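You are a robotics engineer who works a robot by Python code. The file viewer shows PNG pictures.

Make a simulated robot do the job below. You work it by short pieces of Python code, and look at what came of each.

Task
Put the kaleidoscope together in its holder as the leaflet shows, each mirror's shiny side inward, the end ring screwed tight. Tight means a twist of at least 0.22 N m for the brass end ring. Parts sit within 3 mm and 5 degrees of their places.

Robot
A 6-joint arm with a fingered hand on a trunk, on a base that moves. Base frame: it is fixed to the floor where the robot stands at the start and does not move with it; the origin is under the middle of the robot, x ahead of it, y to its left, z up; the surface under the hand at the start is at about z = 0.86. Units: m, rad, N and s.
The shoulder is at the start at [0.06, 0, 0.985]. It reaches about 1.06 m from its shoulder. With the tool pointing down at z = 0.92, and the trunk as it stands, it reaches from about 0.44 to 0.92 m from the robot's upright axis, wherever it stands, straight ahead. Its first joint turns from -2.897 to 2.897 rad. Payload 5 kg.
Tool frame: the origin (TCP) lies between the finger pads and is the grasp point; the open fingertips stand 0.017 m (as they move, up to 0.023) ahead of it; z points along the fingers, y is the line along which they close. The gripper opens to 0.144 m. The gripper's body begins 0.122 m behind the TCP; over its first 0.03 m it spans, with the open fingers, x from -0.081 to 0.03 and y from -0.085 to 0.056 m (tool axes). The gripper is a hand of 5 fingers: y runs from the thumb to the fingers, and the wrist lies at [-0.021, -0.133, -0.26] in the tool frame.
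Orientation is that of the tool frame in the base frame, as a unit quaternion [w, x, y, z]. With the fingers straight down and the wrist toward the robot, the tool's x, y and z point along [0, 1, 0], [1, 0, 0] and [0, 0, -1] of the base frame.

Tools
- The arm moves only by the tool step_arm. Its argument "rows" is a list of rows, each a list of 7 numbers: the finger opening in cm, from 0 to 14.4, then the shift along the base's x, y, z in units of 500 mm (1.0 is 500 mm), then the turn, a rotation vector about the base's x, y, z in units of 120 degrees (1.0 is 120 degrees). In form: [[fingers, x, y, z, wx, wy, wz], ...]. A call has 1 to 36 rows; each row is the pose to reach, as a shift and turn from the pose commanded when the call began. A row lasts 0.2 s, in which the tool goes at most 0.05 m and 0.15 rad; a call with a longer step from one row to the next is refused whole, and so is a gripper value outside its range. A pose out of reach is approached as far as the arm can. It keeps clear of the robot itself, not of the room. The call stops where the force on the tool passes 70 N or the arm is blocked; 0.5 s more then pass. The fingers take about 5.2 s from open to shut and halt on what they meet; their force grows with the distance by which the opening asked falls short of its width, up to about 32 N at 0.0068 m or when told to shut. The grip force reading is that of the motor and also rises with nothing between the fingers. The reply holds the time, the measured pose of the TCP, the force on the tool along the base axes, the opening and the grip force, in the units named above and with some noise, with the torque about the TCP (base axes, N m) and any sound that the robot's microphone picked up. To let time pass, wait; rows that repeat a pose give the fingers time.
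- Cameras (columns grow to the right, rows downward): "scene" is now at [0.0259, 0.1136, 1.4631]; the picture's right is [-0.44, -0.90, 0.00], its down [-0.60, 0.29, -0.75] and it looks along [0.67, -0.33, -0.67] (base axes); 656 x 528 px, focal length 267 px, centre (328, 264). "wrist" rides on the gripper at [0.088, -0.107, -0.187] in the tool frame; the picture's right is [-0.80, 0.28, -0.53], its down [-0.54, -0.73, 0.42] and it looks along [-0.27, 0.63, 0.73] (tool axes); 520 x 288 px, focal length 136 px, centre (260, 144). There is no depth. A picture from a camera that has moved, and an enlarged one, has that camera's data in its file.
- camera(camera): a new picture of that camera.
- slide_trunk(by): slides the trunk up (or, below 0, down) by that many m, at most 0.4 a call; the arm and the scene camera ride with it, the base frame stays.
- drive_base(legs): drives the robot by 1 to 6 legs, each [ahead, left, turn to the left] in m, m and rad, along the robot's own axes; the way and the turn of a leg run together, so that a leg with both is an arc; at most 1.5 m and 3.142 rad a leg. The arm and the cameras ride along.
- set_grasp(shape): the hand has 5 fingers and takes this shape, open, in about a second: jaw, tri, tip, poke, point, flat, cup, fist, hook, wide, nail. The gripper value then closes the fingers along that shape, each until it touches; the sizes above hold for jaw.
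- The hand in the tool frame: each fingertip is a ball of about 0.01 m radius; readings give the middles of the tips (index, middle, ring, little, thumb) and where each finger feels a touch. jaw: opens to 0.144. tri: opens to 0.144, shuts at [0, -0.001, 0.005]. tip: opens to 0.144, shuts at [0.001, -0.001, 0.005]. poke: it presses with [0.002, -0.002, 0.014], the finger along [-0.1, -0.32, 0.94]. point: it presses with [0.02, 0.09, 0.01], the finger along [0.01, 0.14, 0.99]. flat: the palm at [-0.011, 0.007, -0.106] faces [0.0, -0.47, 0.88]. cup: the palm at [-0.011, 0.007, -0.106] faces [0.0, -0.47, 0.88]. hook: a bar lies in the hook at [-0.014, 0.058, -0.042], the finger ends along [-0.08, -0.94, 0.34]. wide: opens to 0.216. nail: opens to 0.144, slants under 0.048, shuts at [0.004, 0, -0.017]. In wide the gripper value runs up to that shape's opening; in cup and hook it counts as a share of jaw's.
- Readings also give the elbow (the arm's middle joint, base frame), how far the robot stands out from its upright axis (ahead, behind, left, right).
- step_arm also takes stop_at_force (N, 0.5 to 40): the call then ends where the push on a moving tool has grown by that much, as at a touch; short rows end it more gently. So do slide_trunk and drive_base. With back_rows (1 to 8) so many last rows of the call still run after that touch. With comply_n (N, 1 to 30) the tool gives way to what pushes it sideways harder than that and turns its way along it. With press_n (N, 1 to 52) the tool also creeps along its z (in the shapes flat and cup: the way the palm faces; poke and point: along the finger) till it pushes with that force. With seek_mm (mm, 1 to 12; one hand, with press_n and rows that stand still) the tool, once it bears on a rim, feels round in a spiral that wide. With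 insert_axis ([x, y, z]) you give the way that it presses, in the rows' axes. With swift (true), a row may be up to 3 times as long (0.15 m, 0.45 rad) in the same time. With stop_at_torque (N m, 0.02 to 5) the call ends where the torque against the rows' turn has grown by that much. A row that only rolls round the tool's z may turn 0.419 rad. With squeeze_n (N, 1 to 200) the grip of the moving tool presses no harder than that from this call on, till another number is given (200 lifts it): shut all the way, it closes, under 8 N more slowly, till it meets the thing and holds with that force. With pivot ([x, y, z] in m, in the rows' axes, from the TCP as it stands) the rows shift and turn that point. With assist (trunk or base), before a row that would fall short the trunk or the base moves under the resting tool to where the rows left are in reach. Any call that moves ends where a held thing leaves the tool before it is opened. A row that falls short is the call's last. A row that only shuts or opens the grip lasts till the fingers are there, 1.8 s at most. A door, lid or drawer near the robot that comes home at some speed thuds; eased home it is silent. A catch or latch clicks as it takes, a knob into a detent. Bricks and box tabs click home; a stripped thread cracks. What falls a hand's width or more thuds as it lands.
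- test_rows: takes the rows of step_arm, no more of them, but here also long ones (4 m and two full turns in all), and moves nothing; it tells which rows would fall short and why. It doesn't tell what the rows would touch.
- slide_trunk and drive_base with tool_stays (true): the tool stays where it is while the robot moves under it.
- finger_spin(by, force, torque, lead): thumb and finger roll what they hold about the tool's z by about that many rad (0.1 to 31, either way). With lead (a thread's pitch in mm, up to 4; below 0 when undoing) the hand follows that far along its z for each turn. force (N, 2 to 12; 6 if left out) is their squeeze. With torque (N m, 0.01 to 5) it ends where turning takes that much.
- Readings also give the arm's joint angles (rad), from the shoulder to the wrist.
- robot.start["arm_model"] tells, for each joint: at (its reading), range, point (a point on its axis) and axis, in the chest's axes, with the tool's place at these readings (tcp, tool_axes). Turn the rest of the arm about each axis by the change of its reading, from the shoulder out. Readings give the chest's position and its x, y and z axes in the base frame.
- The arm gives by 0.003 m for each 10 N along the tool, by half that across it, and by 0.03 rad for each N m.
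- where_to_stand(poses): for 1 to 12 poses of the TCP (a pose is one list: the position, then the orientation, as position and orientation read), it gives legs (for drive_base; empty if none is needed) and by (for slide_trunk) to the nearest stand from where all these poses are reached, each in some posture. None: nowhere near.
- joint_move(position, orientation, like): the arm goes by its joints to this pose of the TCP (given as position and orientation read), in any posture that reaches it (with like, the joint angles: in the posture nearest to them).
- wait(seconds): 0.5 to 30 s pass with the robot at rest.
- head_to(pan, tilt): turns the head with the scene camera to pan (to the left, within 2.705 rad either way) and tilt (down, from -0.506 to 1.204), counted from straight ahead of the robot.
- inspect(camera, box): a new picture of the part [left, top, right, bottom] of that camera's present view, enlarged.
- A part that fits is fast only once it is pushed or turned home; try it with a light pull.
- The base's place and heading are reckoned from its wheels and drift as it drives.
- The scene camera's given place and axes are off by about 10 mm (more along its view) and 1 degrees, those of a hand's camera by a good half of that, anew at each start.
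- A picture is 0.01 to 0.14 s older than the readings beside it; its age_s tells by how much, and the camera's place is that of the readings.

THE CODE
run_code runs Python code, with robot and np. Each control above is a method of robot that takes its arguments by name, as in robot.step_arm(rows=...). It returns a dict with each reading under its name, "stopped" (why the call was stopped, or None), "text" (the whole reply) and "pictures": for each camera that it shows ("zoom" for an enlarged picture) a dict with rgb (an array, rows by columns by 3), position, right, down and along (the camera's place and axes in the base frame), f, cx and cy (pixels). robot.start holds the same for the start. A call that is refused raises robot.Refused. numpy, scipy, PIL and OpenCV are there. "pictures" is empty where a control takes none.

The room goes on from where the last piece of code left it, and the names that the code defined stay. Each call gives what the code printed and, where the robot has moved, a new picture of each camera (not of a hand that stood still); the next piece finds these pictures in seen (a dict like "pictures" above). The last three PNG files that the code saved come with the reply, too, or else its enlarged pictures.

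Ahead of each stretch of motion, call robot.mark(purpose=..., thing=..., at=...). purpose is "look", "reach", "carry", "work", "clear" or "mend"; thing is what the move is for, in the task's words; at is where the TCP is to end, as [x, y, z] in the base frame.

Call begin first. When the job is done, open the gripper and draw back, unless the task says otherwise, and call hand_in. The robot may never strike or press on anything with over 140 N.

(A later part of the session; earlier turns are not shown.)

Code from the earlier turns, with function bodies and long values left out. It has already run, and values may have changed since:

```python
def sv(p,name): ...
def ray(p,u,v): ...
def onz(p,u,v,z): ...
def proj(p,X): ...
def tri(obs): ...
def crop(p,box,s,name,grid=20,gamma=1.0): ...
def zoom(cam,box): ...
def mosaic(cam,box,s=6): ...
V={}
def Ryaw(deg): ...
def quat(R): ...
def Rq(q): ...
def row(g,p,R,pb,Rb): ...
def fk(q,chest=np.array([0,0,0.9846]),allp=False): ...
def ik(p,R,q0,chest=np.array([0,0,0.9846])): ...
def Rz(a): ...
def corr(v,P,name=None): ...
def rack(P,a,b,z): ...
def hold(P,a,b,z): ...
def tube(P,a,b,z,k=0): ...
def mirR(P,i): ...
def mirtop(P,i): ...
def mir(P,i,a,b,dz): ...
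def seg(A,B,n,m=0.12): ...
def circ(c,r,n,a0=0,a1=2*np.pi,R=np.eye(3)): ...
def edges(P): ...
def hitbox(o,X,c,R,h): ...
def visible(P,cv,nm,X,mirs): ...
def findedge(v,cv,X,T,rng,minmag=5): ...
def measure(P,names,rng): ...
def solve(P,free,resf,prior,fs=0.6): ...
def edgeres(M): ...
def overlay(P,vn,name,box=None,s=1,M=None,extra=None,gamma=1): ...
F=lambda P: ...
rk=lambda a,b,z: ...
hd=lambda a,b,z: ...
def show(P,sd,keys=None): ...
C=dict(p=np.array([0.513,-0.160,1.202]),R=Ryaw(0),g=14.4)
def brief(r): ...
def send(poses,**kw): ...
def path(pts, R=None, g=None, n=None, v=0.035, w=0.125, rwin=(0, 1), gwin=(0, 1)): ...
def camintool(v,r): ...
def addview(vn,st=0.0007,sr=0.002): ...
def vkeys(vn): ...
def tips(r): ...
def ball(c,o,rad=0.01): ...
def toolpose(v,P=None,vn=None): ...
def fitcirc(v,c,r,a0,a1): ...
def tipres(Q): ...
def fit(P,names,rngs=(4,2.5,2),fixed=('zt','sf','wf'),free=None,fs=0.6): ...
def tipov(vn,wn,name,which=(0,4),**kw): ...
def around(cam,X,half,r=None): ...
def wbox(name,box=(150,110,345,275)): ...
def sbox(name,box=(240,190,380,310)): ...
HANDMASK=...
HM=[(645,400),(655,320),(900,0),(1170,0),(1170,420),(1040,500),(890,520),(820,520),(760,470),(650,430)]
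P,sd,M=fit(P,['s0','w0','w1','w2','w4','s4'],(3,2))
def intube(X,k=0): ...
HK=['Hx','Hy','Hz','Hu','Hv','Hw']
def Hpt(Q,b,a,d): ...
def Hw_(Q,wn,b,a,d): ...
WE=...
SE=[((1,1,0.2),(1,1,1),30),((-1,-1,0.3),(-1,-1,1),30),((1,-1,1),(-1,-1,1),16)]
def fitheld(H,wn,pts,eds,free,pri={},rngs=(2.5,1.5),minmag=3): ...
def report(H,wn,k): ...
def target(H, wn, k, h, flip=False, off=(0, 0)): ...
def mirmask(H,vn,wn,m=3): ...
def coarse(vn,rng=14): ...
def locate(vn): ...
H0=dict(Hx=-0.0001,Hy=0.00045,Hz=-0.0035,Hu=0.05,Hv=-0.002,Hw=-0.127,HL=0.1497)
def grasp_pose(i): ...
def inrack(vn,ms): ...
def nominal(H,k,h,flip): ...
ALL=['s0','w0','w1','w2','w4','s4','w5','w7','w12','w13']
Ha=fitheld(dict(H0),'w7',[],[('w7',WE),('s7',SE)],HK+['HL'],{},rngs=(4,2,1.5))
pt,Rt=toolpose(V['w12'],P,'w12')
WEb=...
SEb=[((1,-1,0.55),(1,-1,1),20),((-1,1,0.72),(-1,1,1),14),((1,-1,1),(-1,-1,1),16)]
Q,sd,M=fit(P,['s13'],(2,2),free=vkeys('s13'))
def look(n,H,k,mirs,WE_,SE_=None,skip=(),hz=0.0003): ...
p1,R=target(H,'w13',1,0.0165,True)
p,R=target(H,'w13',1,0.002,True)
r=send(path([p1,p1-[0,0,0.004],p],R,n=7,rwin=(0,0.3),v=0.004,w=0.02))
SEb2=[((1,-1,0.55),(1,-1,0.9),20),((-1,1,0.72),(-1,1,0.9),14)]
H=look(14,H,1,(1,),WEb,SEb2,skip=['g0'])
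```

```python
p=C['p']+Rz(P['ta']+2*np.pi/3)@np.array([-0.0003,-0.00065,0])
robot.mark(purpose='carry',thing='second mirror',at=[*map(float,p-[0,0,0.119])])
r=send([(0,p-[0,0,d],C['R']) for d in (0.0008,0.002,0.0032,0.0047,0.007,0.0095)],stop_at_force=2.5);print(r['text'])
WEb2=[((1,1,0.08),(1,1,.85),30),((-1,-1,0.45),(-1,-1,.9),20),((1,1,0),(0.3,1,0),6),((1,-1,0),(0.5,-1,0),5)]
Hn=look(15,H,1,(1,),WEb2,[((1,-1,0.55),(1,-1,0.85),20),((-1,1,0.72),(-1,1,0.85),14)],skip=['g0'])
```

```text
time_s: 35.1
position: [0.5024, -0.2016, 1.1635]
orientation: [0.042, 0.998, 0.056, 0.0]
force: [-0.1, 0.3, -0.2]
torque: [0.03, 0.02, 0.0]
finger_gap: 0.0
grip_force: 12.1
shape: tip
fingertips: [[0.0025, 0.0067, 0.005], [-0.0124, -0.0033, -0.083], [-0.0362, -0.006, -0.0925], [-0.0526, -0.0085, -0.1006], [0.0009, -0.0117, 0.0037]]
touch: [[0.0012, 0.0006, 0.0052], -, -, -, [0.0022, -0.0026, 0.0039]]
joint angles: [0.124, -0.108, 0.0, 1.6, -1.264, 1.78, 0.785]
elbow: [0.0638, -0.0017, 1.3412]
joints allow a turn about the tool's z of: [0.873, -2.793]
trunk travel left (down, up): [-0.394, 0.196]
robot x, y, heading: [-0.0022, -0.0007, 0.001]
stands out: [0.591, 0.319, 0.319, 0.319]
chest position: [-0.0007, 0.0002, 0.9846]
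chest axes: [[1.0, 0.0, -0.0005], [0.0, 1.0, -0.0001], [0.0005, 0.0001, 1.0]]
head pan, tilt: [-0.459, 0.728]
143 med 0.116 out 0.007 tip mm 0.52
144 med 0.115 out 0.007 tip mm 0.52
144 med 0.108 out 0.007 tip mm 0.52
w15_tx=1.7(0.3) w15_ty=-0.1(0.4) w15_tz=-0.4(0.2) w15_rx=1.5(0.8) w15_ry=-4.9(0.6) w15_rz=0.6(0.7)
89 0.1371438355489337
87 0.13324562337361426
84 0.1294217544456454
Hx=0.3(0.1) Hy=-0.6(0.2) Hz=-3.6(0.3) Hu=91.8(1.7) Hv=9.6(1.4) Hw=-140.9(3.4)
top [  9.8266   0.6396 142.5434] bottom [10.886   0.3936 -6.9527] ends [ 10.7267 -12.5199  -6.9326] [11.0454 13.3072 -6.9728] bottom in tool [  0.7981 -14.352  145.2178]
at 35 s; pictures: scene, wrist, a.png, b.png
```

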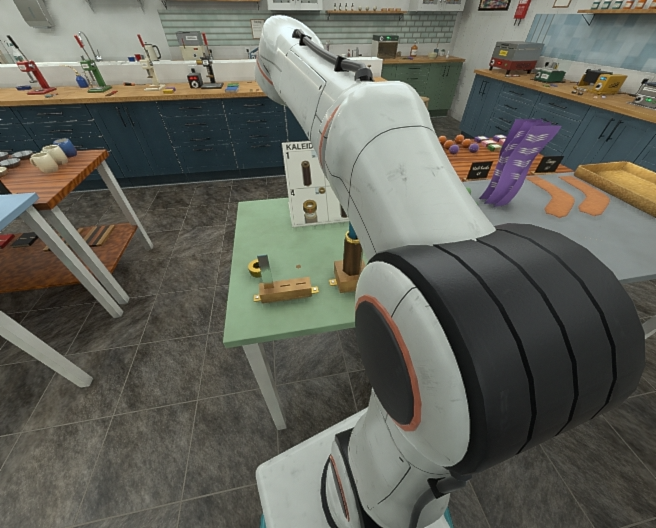

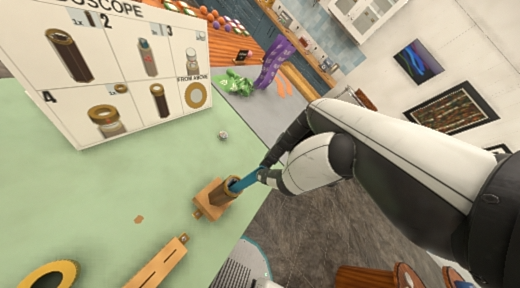

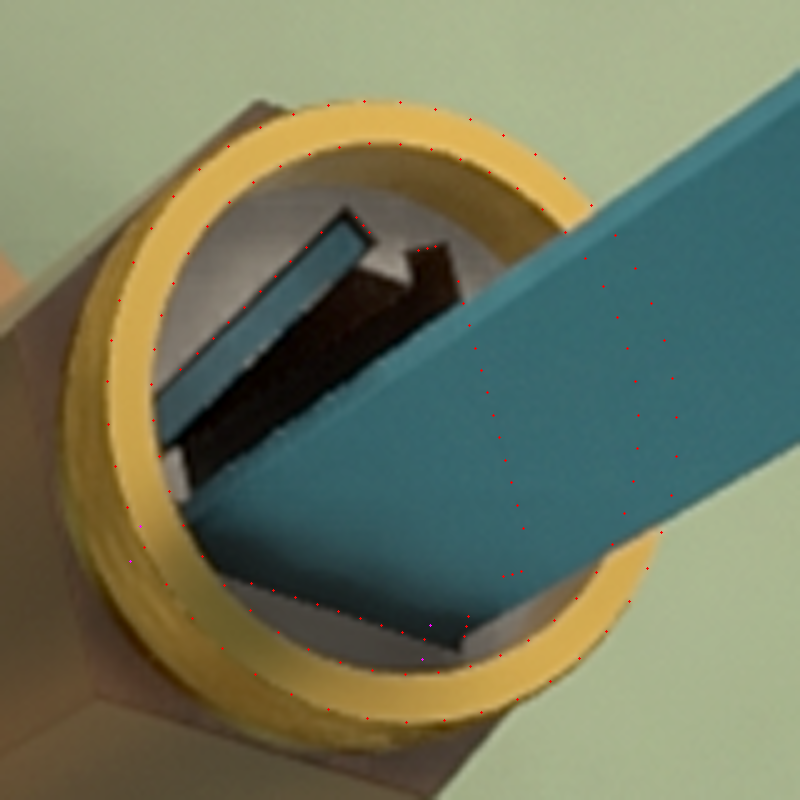

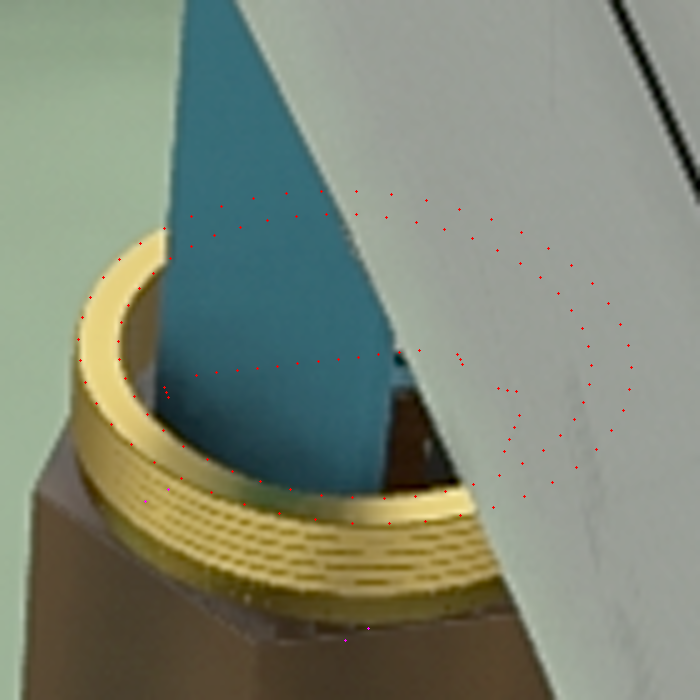

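```python
p=C['p']+Rz(P['ta']+2*np.pi/3)@np.array([0.0012,-0.0005,-0.109])
robot.mark(purpose='carry',thing='second mirror',at=[*map(float,p)])
r=send(path([p],n=12),stop_at_force=4);print(r['text'])
if not r['stopped']:
    robot.mark(purpose='clear',thing='second mirror',at=[*map(float,C['p'])])
    r=send([(1.6,C['p'],C['R'])]);print(r['text'])
wbox('w16',(215,130,320,220));crop(V['w16'],[150,130,450,420],3,'a.png',gamma=.7)
```

```text
time_s: 40.1
position: [0.5015, -0.1986, 1.0534]
orientation: [0.042, 0.998, 0.056, -0.001]
force: [0.4, -0.6, -0.5]
torque: [0.03, 0.0, 0.02]
finger_gap: 0.0
grip_force: 11.9
shape: tip
fingertips: [[0.0025, 0.0067, 0.005], [-0.0124, -0.0033, -0.083], [-0.0362, -0.006, -0.0925], [-0.0526, -0.0085, -0.1006], [0.0009, -0.0117, 0.0037]]
touch: [[0.0016, -0.0003, 0.0048], -, -, -, [0.0017, -0.0029, 0.0049]]
joint angles: [0.117, -0.119, 0.0, 1.878, -1.19, 1.525, 1.079]
elbow: [0.0569, -0.0003, 1.3425]
joints allow a turn about the tool's z of: [1.396, -2.967]
trunk travel left (down, up): [-0.394, 0.196]
robot x, y, heading: [-0.0022, -0.0007, 0.001]
stands out: [0.592, 0.319, 0.319, 0.319]
chest position: [-0.0007, 0.0002, 0.9846]
chest axes: [[1.0, 0.0, -0.0005], [0.0, 1.0, -0.0001], [0.0005, 0.0001, 1.0]]
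head pan, tilt: [-0.459, 0.728]
time_s: 41.6
position: [0.5016, -0.1987, 1.0536]
orientation: [0.042, 0.997, 0.057, -0.001]
force: [0.0, -0.2, 0.2]
mean force: [0.03, -0.1, -0.18]
torque: [0.02, -0.03, -0.02]
finger_gap: 0.015
grip_force: 0.0
shape: tip
fingertips: [[0.0013, 0.0165, 0.0056], [-0.0124, -0.0059, -0.0686], [-0.0349, -0.0093, -0.0799], [-0.052, -0.0105, -0.0893], [0.0002, -0.0205, 0.0038]]
joint angles: [0.117, -0.119, 0.0, 1.878, -1.19, 1.525, 1.077]
elbow: [0.0569, -0.0003, 1.3425]
joints allow a turn about the tool's z of: [1.396, -2.967]
trunk travel left (down, up): [-0.394, 0.196]
robot x, y, heading: [-0.0022, -0.0007, 0.001]
stands out: [0.592, 0.319, 0.319, 0.319]
chest position: [-0.0007, 0.0002, 0.9846]
chest axes: [[1.0, 0.0, -0.0005], [0.0, 1.0, -0.0001], [0.0005, 0.0001, 1.0]]
head pan, tilt: [-0.459, 0.728]
at 42 s; pictures: scene, wrist, a.png
```

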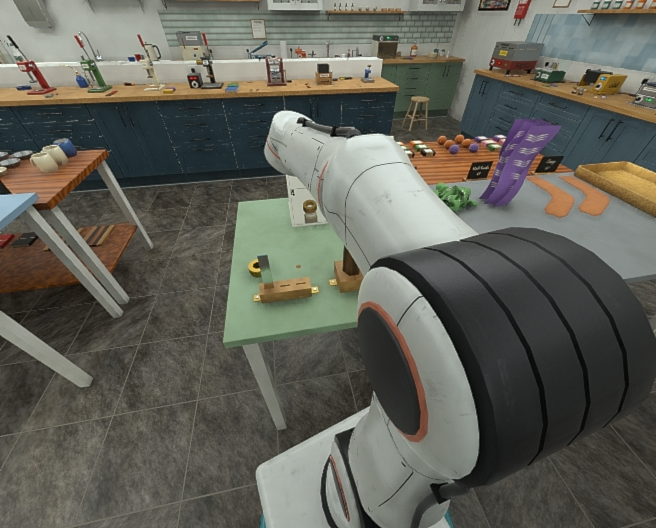

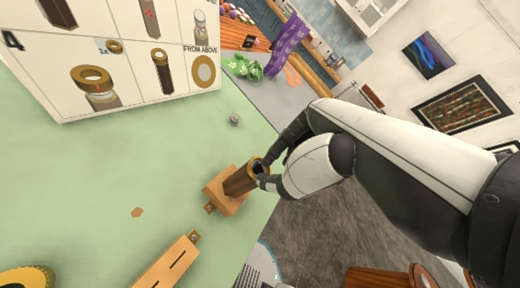

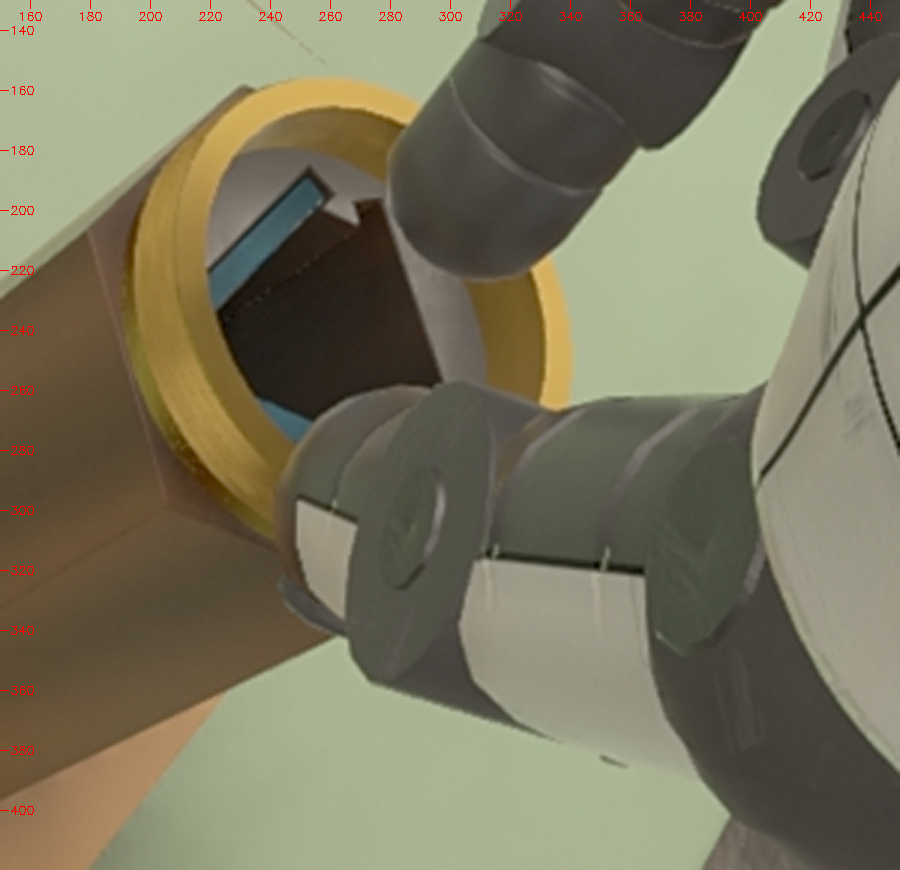

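```python
H0.update(Hy=-0.0006,Hz=-0.0038)
p,R=grasp_pose(1)
robot.mark(purpose='reach',thing='third mirror',at=[*map(float,p)])
pp=C['p'].copy()
r=send(path([[pp[0],pp[1],1.09],[p[0],p[1],1.09],p+[0,0,0.025],p],R,g=2.4,v=0.028,rwin=(0.08,0.8),gwin=(0.2,0.3)));brief(r)
wbox('w17',(150,110,375,275));V['w17'].update(mirs=(1,),mask=[HANDMASK],skip=['g','m','rim']);locate('w17')
V['w17']['skip']=['g'];Q,sd,M=fit(P,['w17'],(3,2),free=vkeys('w17'));P.update(Q)
pt,Rt=toolpose(V['w17'],P,'w17');print(1000*Rt.T@(mirtop(P,1)-pt),1000*(pt-C['p']));tipov('w17','w17','a.png')
```

```text
{'stopped': None, 'time_s': 44.9, 'position': [0.5494, 0.0331, 1.0136], 'orientation': [0.019, 0.828, 0.56, 0.014], 'force': [0.3, 0.6, 1.3], 'torque': [0.03, 0.0, 0.01], 'finger_gap': 0.0233, 'grip_force': 0.1}
70 med 0.165 out 0.029 tip mm 0.52
70 med 0.17 out 0.029 tip mm 0.52
70 med 0.17 out 0.029 tip mm 0.52
w17_tx=-0.0(0.6) w17_ty=-1.0(0.3) w17_tz=-1.1(0.5) w17_rx=-0.2(1.4) w17_ry=-0.4(1.8) w17_rz=-0.4(0.7)
198 med 0.173 out 0.015 tip mm 0.52
199 med 0.182 out 0.02 tip mm 0.52
[-0.1513  0.9262 -3.1292] [-1.1303 -0.2902  0.0928]
at 45 s; pictures: scene, wrist, a.png
```

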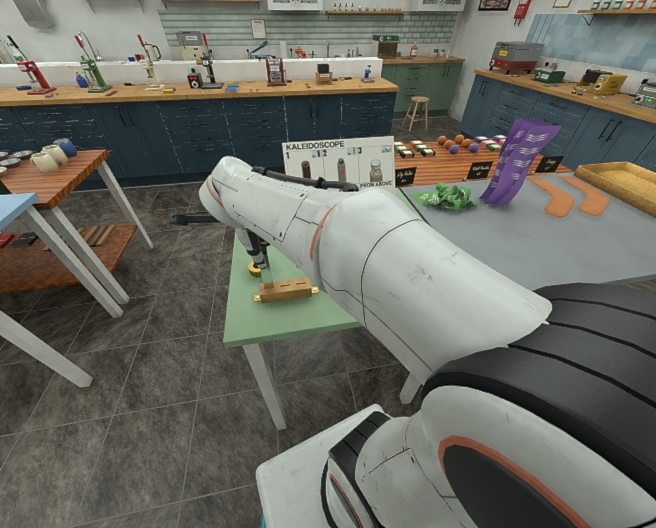

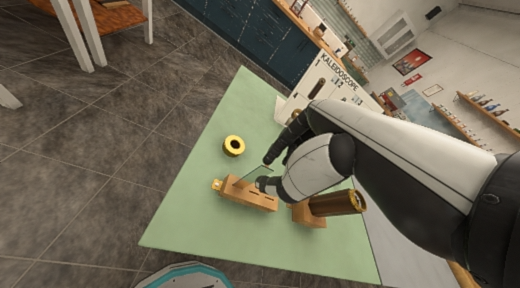

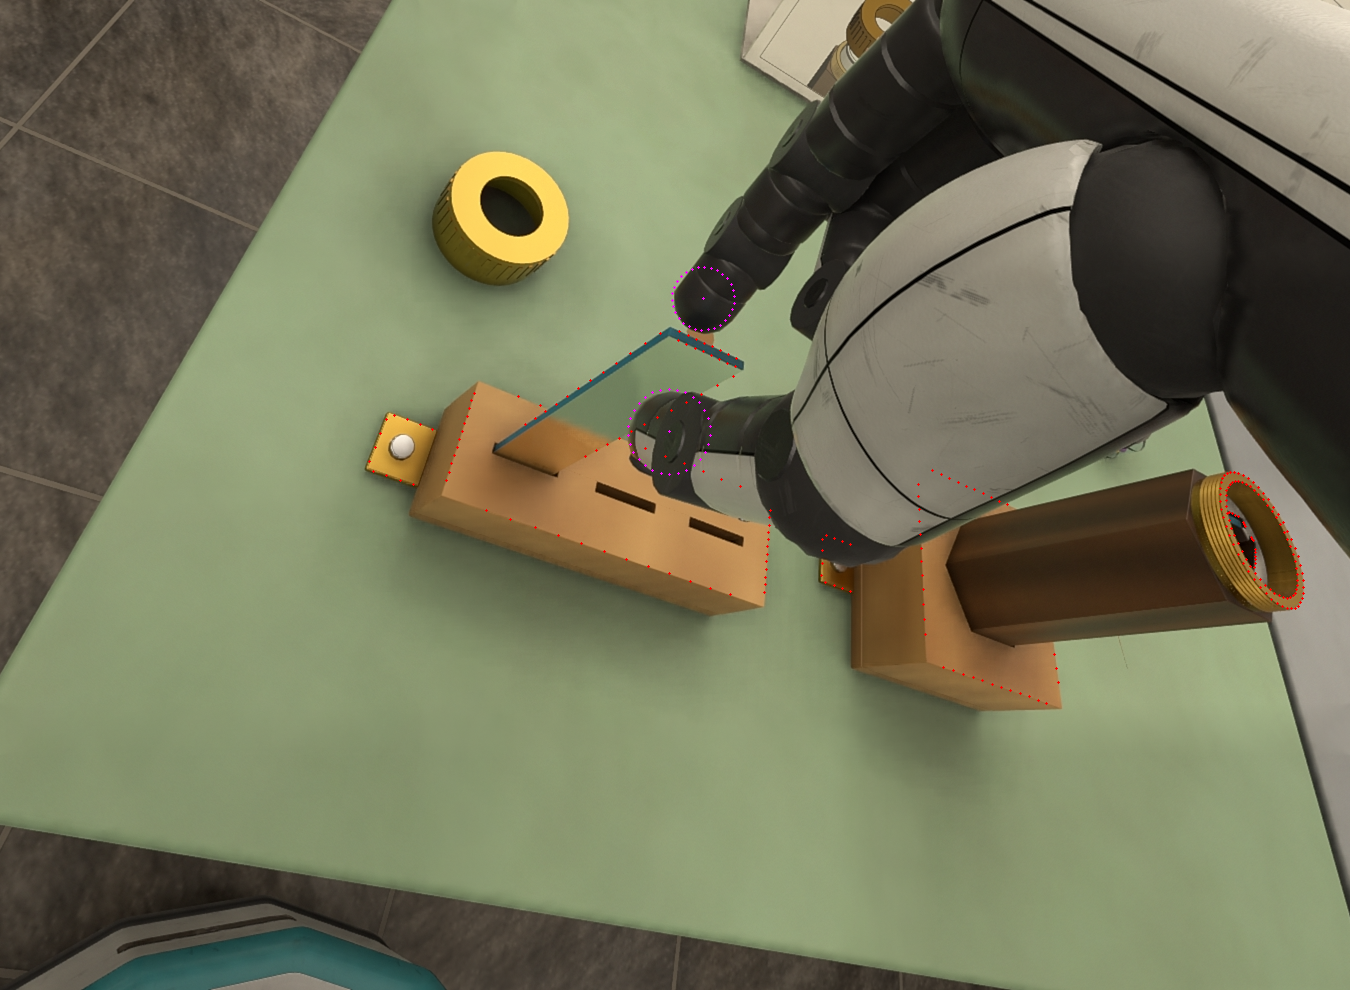

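```python
tg=C['p']+Rz(P['ra'])@np.array([0.001,0,0])
robot.mark(purpose='reach',thing='third mirror',at=[*map(float,tg)])
r=send([(1.6,tg,C['R']),(0,tg,C['R'])],squeeze_n=12);print(r['text'])
wbox('w18',(150,110,375,275));V['w18'].update(mirs=(1,),mask=[HANDMASK],skip=['g','m','rim']);locate('w18')
V['w18']['skip']=['g','m'];Q,sd,M=fit(P,['w18'],(3,2),free=vkeys('w18'));P.update(Q)
pt,Rt=toolpose(V['w18'],P,'w18');m=Rt.T@(mirtop(P,1)-pt);print(1000*m,1000*(pt-C['p']))
H=dict(H0);H.update(Hx=m[0],Hy=m[1],Hz=m[2],HL=0.1495)
H=fitheld(H,'w18',[],[('w18',[((1,1,0.08),(1,1,.75),30),((1,-1,0.02),(1,-1,.75),30),((-1,-1,0.45),(-1,-1,0.75),20),((1,1,0),(0.3,1,0),6),((1,-1,0),(0.5,-1,0),5)])],HK,{'Hz':(m[2],0.0003)},rngs=(4,2.5,1.5))
for tr in (0.1,0.13):
    ch=np.array([0,0,0.9846+tr]);q=np.array(r['joint angles'])
    for pt,y in [((0.5,-0.2,1.19),-75),((0.5,-0.22,1.2),-143),((0.5,-0.22,1.05),-143),((0.62,-0.41,0.875),-75),((0.5,-0.21,1.06),-30),((0.65,0.03,0.88),-15),((0.65,0.03,0.88),15),((0.5,-0.21,1.06),15)]:
        q,e=ik(np.array(pt),Ryaw(y),q,ch);print(tr,pt,y,q.round(2),round(e,4))
```

```text
time_s: 46.3
position: [0.5501, 0.0315, 1.0152]
orientation: [0.019, 0.828, 0.56, 0.014]
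force: [0.4, -0.1, -0.4]
torque: [0.01, 0.01, 0.0]
finger_gap: 0.0
grip_force: 12.0
shape: tip
fingertips: [[0.0031, 0.0027, 0.0059], [-0.0117, -0.0048, -0.0709], [-0.0349, -0.0099, -0.0803], [-0.0521, -0.0119, -0.0897], [-0.0002, -0.0155, 0.0044]]
touch: [[0.0014, -0.004, 0.0053], -, -, -, [0.0016, -0.0069, 0.0047]]
joint angles: [-0.185, -0.262, 0.0, 2.096, -0.752, 0.89, 0.613]
elbow: [0.0064, -0.0079, 1.3392]
joints allow a turn about the tool's z of: [2.443, -2.443]
trunk travel left (down, up): [-0.394, 0.196]
robot x, y, heading: [-0.0022, -0.0007, 0.001]
stands out: [0.609, 0.319, 0.319, 0.319]
chest position: [-0.0008, 0.0006, 0.9846]
chest axes: [[1.0, 0.0, -0.0004], [0.0, 1.0, -0.0005], [0.0004, 0.0005, 1.0]]
head pan, tilt: [-0.459, 0.728]
72 med 0.148 out 0.028 tip mm 0.52
72 med 0.157 out 0.014 tip mm 0.52
72 med 0.159 out 0.014 tip mm 0.52
w18_tx=1.0(0.6) w18_ty=0.1(0.3) w18_tz=-1.5(0.5) w18_rx=0.1(1.4) w18_ry=-0.9(1.8) w18_rz=0.7(0.6)
168 med 0.175 out 0.03 tip mm 0.52
168 med 0.173 out 0.03 tip mm 0.52
[ 0.5334 -0.7707 -2.944 ] [-0.7858 -1.3044  0.3652]
57 0.0601710580699516
54 0.04455204105495442
54 0.04883347543762482
Hx=-0.9(0.2) Hy=-1.3(0.2) Hz=-2.9(0.3) Hu=33.9(20.1) Hv=-4.2(14.2) Hw=-12.7(18.1)
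0.1 (0.5, -0.2, 1.19) -75 [ 0.2  -0.16  0.    1.81 -1.03  1.47  0.81] 0.0
0.1 (0.5, -0.22, 1.2) -143 [ 0.23  0.29  0.    1.26 -1.62  2.63  1.06] 0.0
0.1 (0.5, -0.22, 1.05) -143 [ 0.23  0.32  0.    1.59 -1.18  2.06  1.63] 0.0
0.1 (0.62, -0.41, 0.875) -75 [ 0.52  0.6   0.    1.63 -1.03  0.7   1.25] 0.0
0.1 (0.5, -0.21, 1.06) -30 [ 0.48 -0.23  0.    2.18 -0.22  0.63 -0.07] 0.0
0.1 (0.65, 0.03, 0.88) -15 [-0.1   0.31  0.    2.06 -1.04  0.3   1.17] 0.0
0.1 (0.65, 0.03, 0.88) 15 [ 0.05  0.33  0.    2.03 -2.18 -0.28  2.07] 0.0
0.1 (0.5, -0.21, 1.06) 15 [ 0.7  -0.06  0.    2.02 -2.18 -1.05  2.11] 0.0
0.13 (0.5, -0.2, 1.19) -75 [ 0.2  -0.16  0.    1.88 -1.02  1.4   0.88] 0.0
0.13 (0.5, -0.22, 1.2) -143 [ 0.23  0.28  0.    1.34 -1.48  2.48  1.22] 0.0
0.13 (0.5, -0.22, 1.05) -143 [ 0.23  0.34  0.    1.63 -1.13  1.97  1.71] 0.0
0.13 (0.62, -0.41, 0.875) -75 [ 0.52  0.65  0.    1.63 -1.09  0.66  1.34] 0.0
0.13 (0.5, -0.21, 1.06) -30 [ 0.48 -0.2   0.    2.23 -0.2   0.53 -0.04] 0.0
0.13 (0.65, 0.03, 0.88) -15 [-0.1   0.37  0.    2.07 -1.28  0.26  1.43] 0.0
0.13 (0.65, 0.03, 0.88) 15 [ 0.05  0.39  0.    2.04 -1.93 -0.24  1.81] 0.0
0.13 (0.5, -0.21, 1.06) 15 [ 0.7  -0.03  0.    2.06 -2.16 -0.98  2.02] 0.0
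at 46 s; pictures: scene, wrist, 294_zoom.png, 295_zoom.png, 296_zoom.png
```

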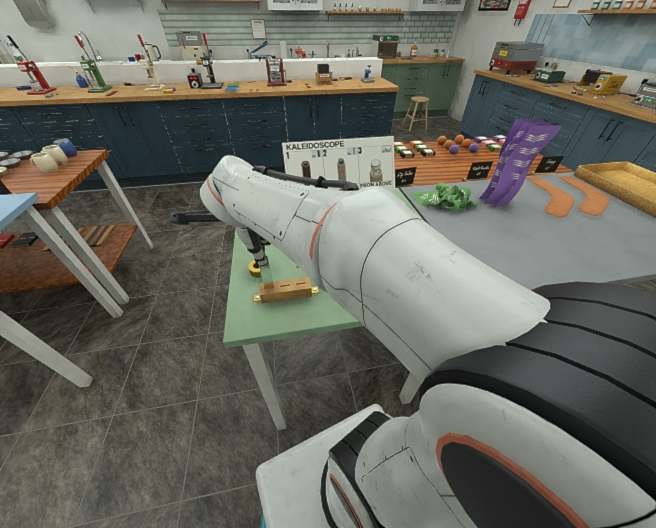

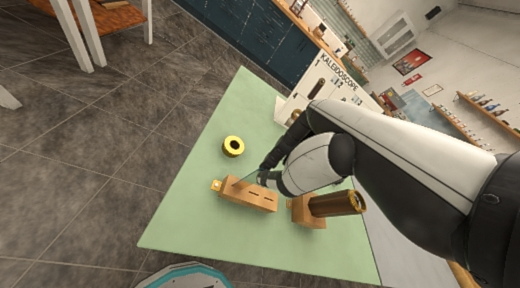

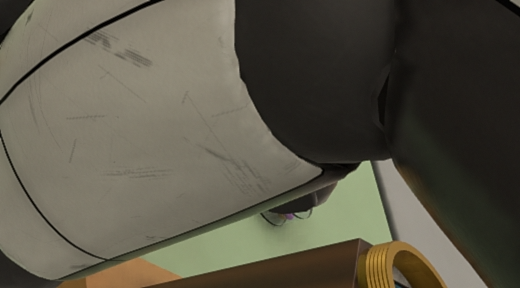

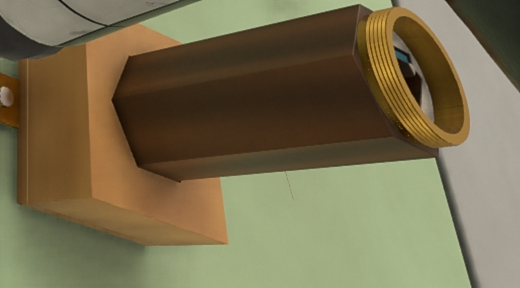

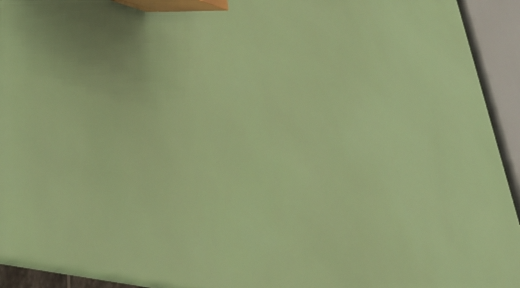

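```python
crop(V['w18'],[470,300,740,500],4,'a.png',grid=10,gamma=.7)
```

```text
at 46 s; pictures: a.png
```

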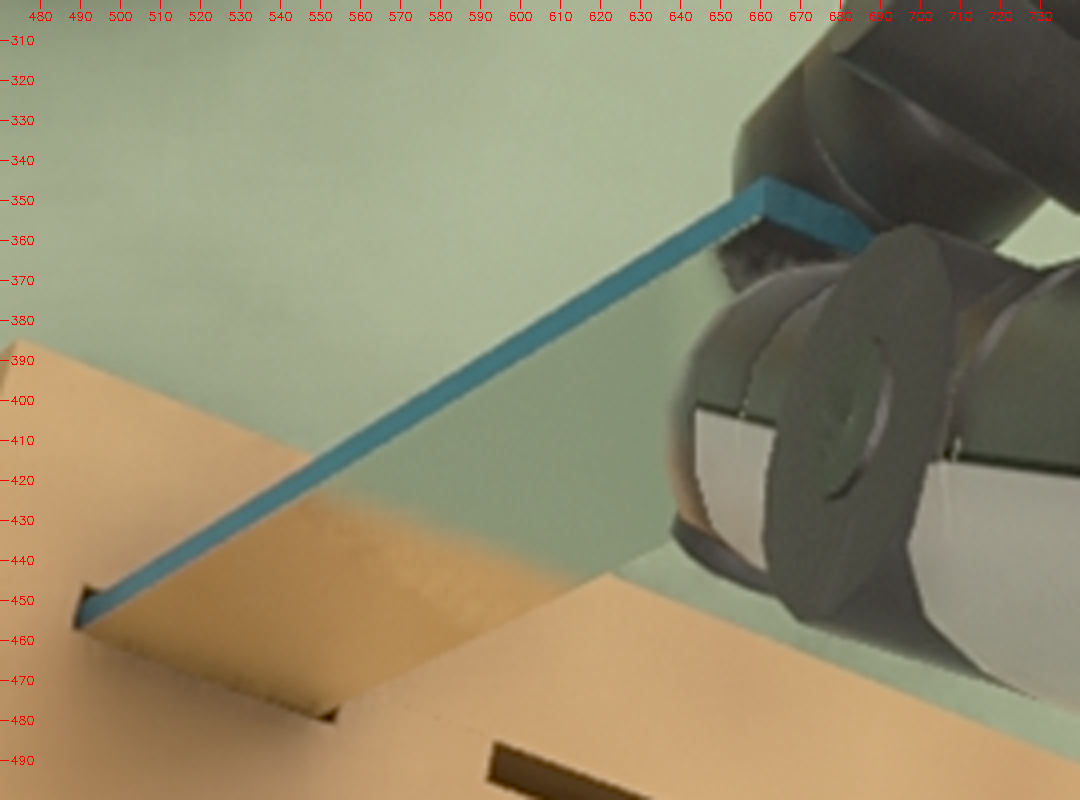

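```python
robot.mark(purpose='carry',thing='third mirror',at=[*map(float,C['p']+[0,0,0.12])])
r=robot.slide_trunk(by=0.12);print(r['text']);C['p']=C['p']+[0,0,0.12]
wbox('w19',(150,110,375,275));V['w19'].update(mirs=(),mask=[HANDMASK,[(440,460),(660,325),(700,430),(510,520)]],skip=['g']);locate('w19')
sbox('s19',(220,180,400,350));V['s19']['mirs']=()
crop(V['w19'],[430,320,720,530],4,'a.png',grid=10,gamma=.8);overlay(P,'s19','b.png')
```

```text
time_s: 48.3
position: [0.5516, 0.03, 1.1323]
orientation: [0.019, 0.828, 0.56, 0.014]
force: [-0.4, -0.5, -1.0]
torque: [0.0, -0.03, 0.0]
finger_gap: 0.0
grip_force: 11.8
shape: tip
fingertips: [[0.0031, 0.0027, 0.0059], [-0.0116, -0.0029, -0.0826], [-0.0354, -0.0058, -0.0935], [-0.0529, -0.0078, -0.0996], [0.0005, -0.015, 0.0034]]
touch: [[0.0017, -0.0049, 0.0052], -, -, -, [0.0015, -0.0063, 0.0054]]
joint angles: [-0.183, -0.26, 0.0, 2.098, -0.752, 0.887, 0.614]
elbow: [0.0074, -0.0106, 1.4573]
trunk travel left (down, up): [-0.514, 0.076]
robot x, y, heading: [-0.0022, -0.0007, 0.001]
stands out: [0.609, 0.319, 0.319, 0.319]
chest position: [0.0005, 0.0004, 1.104]
chest axes: [[1.0, 0.0, -0.0004], [0.0, 1.0, -0.0005], [0.0004, 0.0005, 1.0]]
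head pan, tilt: [-0.459, 0.728]
194 med 0.168 out 0.041 tip mm 0.52
194 med 0.164 out 0.005 tip mm 0.52
194 med 0.165 out 0.005 tip mm 0.52
w19_tx=0.3(0.4) w19_ty=-0.1(0.5) w19_tz=-0.9(0.3) w19_rx=-1.0(1.1) w19_ry=-1.5(0.8) w19_rz=1.1(0.6)
at 48 s; pictures: scene, wrist, a.png, b.png
```

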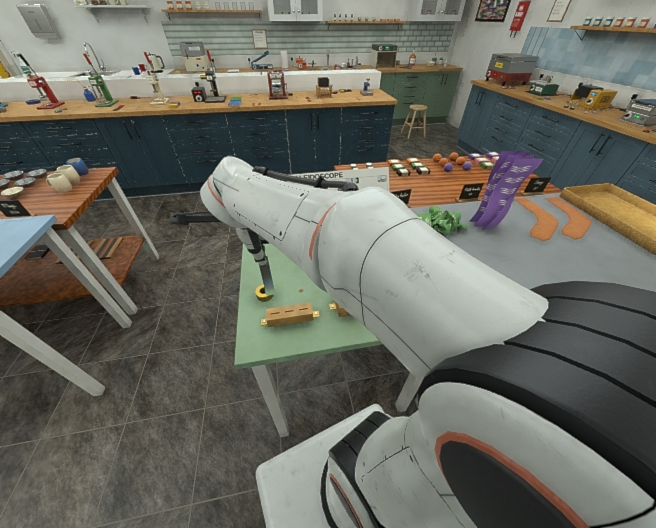

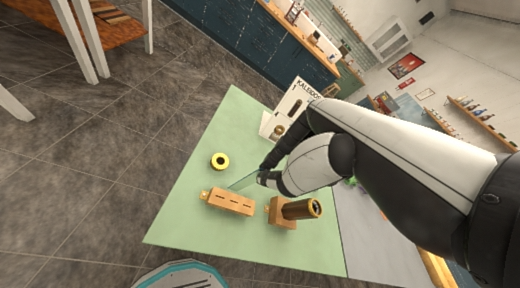

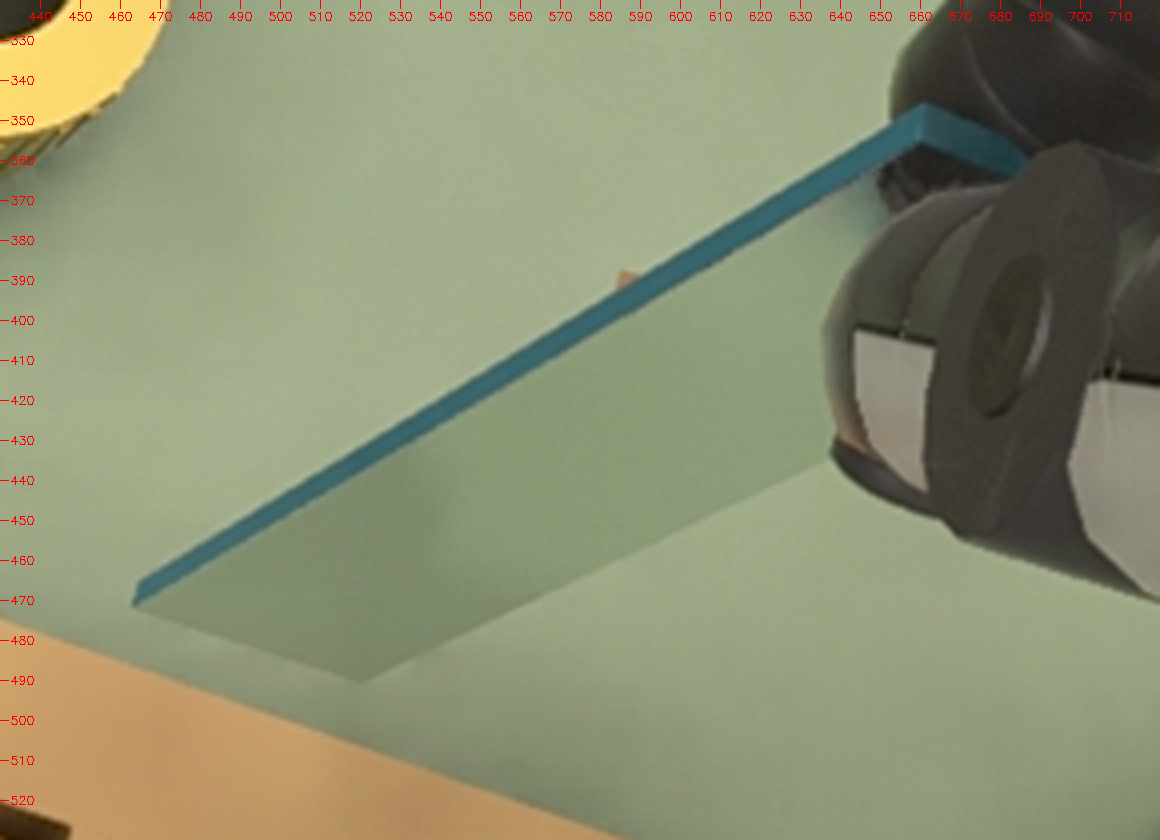

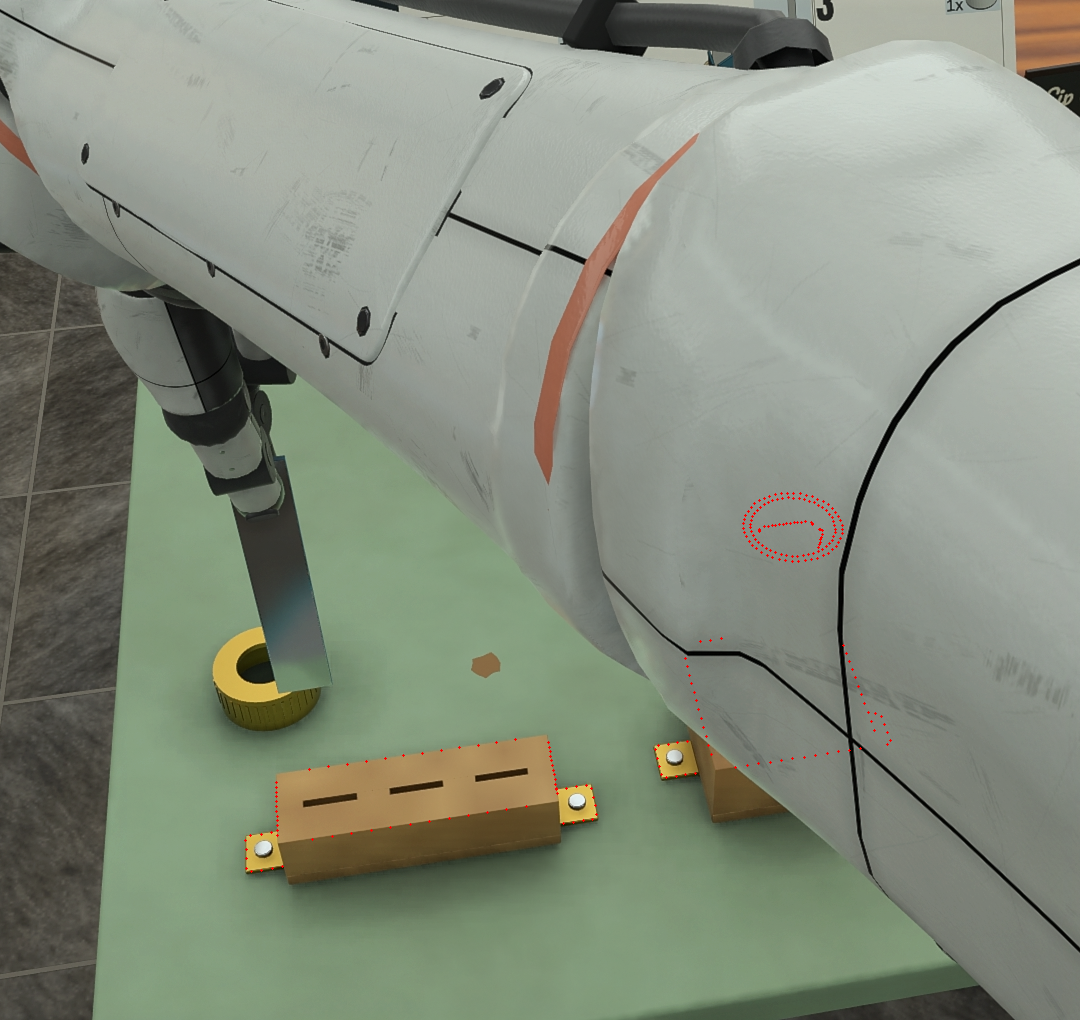

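```python
addview('s19',0.0005,0.0007);V['s19'].update(only=['rack','tab1','tab2','tab3'])
Q,sd,M=fit(P,['s19'],(2,2),free=vkeys('s19'));P.update(Q);show(P,sd,vkeys('s19'))
H=dict(H0);H.update(Hy=-0.005,HL=0.1495)
H=fitheld(H,'w19',[('w19',(1,1,0),(661,345.5)),('w19',(1,-1,0),(660,355.3)),('w19',(1,1,1),(464.8,465)),('w19',(1,-1,1),(463,471.8)),('w19',(-1,-1,1),(520.3,490.5)),('s19',(1,-1,1),(278.5,692.5)),('s19',(-1,-1,1),(332,686))],
 [('w19',WE),('s19',[((1,1,0.25),(1,1,1),30),((-1,-1,0.05),(-1,-1,1),30),((1,-1,1),(-1,-1,1),16)])],HK,{'Hz':(-0.0032,0.001)})
report(H,'w19',0)
p,R=nominal(H,-1,0.02,False);p=p+[-0.001,0.0005,0.001];pp=C['p'].copy()
ps=path([[pp[0]-0.005,pp[1]-0.02,1.205],[0.52,-0.13,1.208],[p[0],p[1]+0.01,1.205],p],R,g=0,v=0.025,w=0.12,rwin=(0.03,0.97))
print(robot.test_rows(rows=[row(g,a,b,C['p'],C['R']) for g,a,b in ps])['text'],len(ps),p)
q=np.array(r['joint angles'])
for g,a,b in ps[::3]+ps[-1:]:
    q,e=ik(a,b,q,np.array([0,0,1.104]));print(a,q.round(2),round(e,4))
c0=corr(V['s0'],P,'s0');print('leaflet',onz(c0,464,583,0.86),onz(c0,1084,518,0.86))
```

```text
83 med 0.144 out 0.0 tip mm 0.52
83 med 0.142 out 0.0 tip mm 0.52
s19_tx=-0.3(0.4) s19_ty=0.0(0.4) s19_tz=0.1(0.4) s19_rx=-0.0(0.5) s19_ry=0.2(0.4) s19_rz=0.2(0.5)
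pts [ 0.3  0.2 -0.3 -0.2  0.1 -0.5 -0.2 -0.4  0.4  0.3 -0.3  1.5  0.2 -0.4]
185 0.18531519460500281
185 0.18740089413080901
Hx=0.6(0.1) Hy=-5.3(0.1) Hz=-3.3(0.1) Hu=24.8(0.5) Hv=0.9(0.7) Hw=-161.6(2.5)
top [-22.6034 245.4426 111.4752] bottom [-18.697  244.6602 -37.9717] ends [-19.1882 257.5651 -38.0521] [-18.2059 231.7553 -37.8913] bottom in tool [  0.4677  -8.9542 146.1305]
every row is in reach
fingertips at the last pose, as now bent (base frame): [[0.491, -0.223, 1.187], [0.489, -0.206, 1.275], [0.477, -0.185, 1.284], [0.468, -0.17, 1.291], [0.504, -0.21, 1.187]] 21 [ 0.4911 -0.2196  1.1914]
[0.5498 0.0285 1.1413] [-0.18 -0.27  0.    2.08 -0.74  0.9   0.59] 0.0
[0.5456 0.0091 1.1769] [-0.23 -0.23  0.    1.96 -0.96  1.22  0.81] 0.0
[ 0.5384 -0.0281  1.2016] [-0.21 -0.16  0.    1.84 -1.12  1.53  0.95] 0.0
[ 0.5302 -0.0727  1.2068] [-0.15 -0.07  0.    1.73 -1.24  1.77  1.06] 0.0
[ 0.5207 -0.1175  1.2072] [-0.06  0.03  0.    1.62 -1.33  2.01  1.13] 0.0
[ 0.5084 -0.1615  1.2068] [ 0.06  0.14  0.    1.49 -1.43  2.26  1.17] 0.0
[ 0.494  -0.2045  1.2012] [ 0.18  0.25  0.    1.37 -1.54  2.51  1.17] 0.0
[ 0.4911 -0.2196  1.1914] [ 0.22  0.27  0.    1.36 -1.53  2.52  1.21] 0.0
leaflet [ 0.849  -0.1431  0.86  ] [ 0.7421 -0.551   0.86  ]
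at 48 s; pictures: scene, wrist
```

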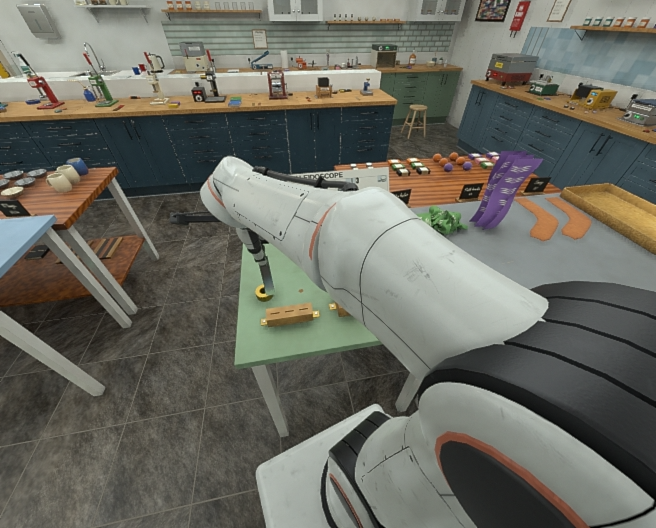

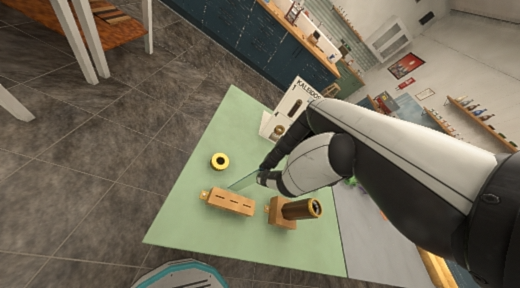

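```python
robot.mark(purpose='carry',thing='third mirror',at=[*map(float,p)])
r=send(ps);print(r['text'])
wbox('w20');V['w20'].update(mirs=(),mask=[HM,mirmask(H,'w20','w20',12)],skip=['g0','g1']);locate('w20')
sbox('s20',(320,210,390,330));V['s20']['mirs']=()
tipov('w20','w20','a.png');crop(V['w20'],[410,330,700,540],4,'b.png',grid=10,gamma=.8);crop(V['s20'],[80,200,300,450],4,'c.png',grid=10,gamma=.8)
```

```text
time_s: 53.6
position: [0.4919, -0.2193, 1.1915]
orientation: [0.013, 0.89, -0.455, -0.005]
force: [-0.3, -0.1, 0.7]
torque: [0.0, 0.03, 0.01]
finger_gap: 0.0
grip_force: 12.6
shape: tip
fingertips: [[0.0041, 0.0037, 0.0046], [-0.0116, -0.0029, -0.0826], [-0.0354, -0.0058, -0.0935], [-0.0529, -0.0078, -0.0996], [0.0009, -0.0141, 0.0044]]
touch: [[0.0016, -0.003, 0.0048], -, -, -, [0.0016, -0.0056, 0.0047]]
joint angles: [0.22, 0.271, 0.0, 1.367, -1.525, 2.519, 1.215]
elbow: [0.1908, -0.0286, 1.4373]
joints allow a turn about the tool's z of: [0.175, -4.014]
trunk travel left (down, up): [-0.514, 0.076]
robot x, y, heading: [-0.0022, -0.0007, 0.001]
stands out: [0.665, 0.319, 0.319, 0.319]
chest position: [0.001, -0.0001, 1.1041]
chest axes: [[1.0, 0.0, -0.0009], [0.0, 1.0, 0.0], [0.0009, 0.0, 1.0]]
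head pan, tilt: [-0.459, 0.728]
166 med 0.213 out 0.036 tip mm 0.52
168 med 0.211 out 0.042 tip mm 0.52
167 med 0.208 out 0.03 tip mm 0.52
w20_tx=-0.5(0.3) w20_ty=-1.8(0.2) w20_tz=1.1(0.3) w20_rx=0.1(0.5) w20_ry=-9.0(0.6) w20_rz=0.3(0.6)
at 54 s; pictures: scene, wrist, a.png, b.png, c.png
```

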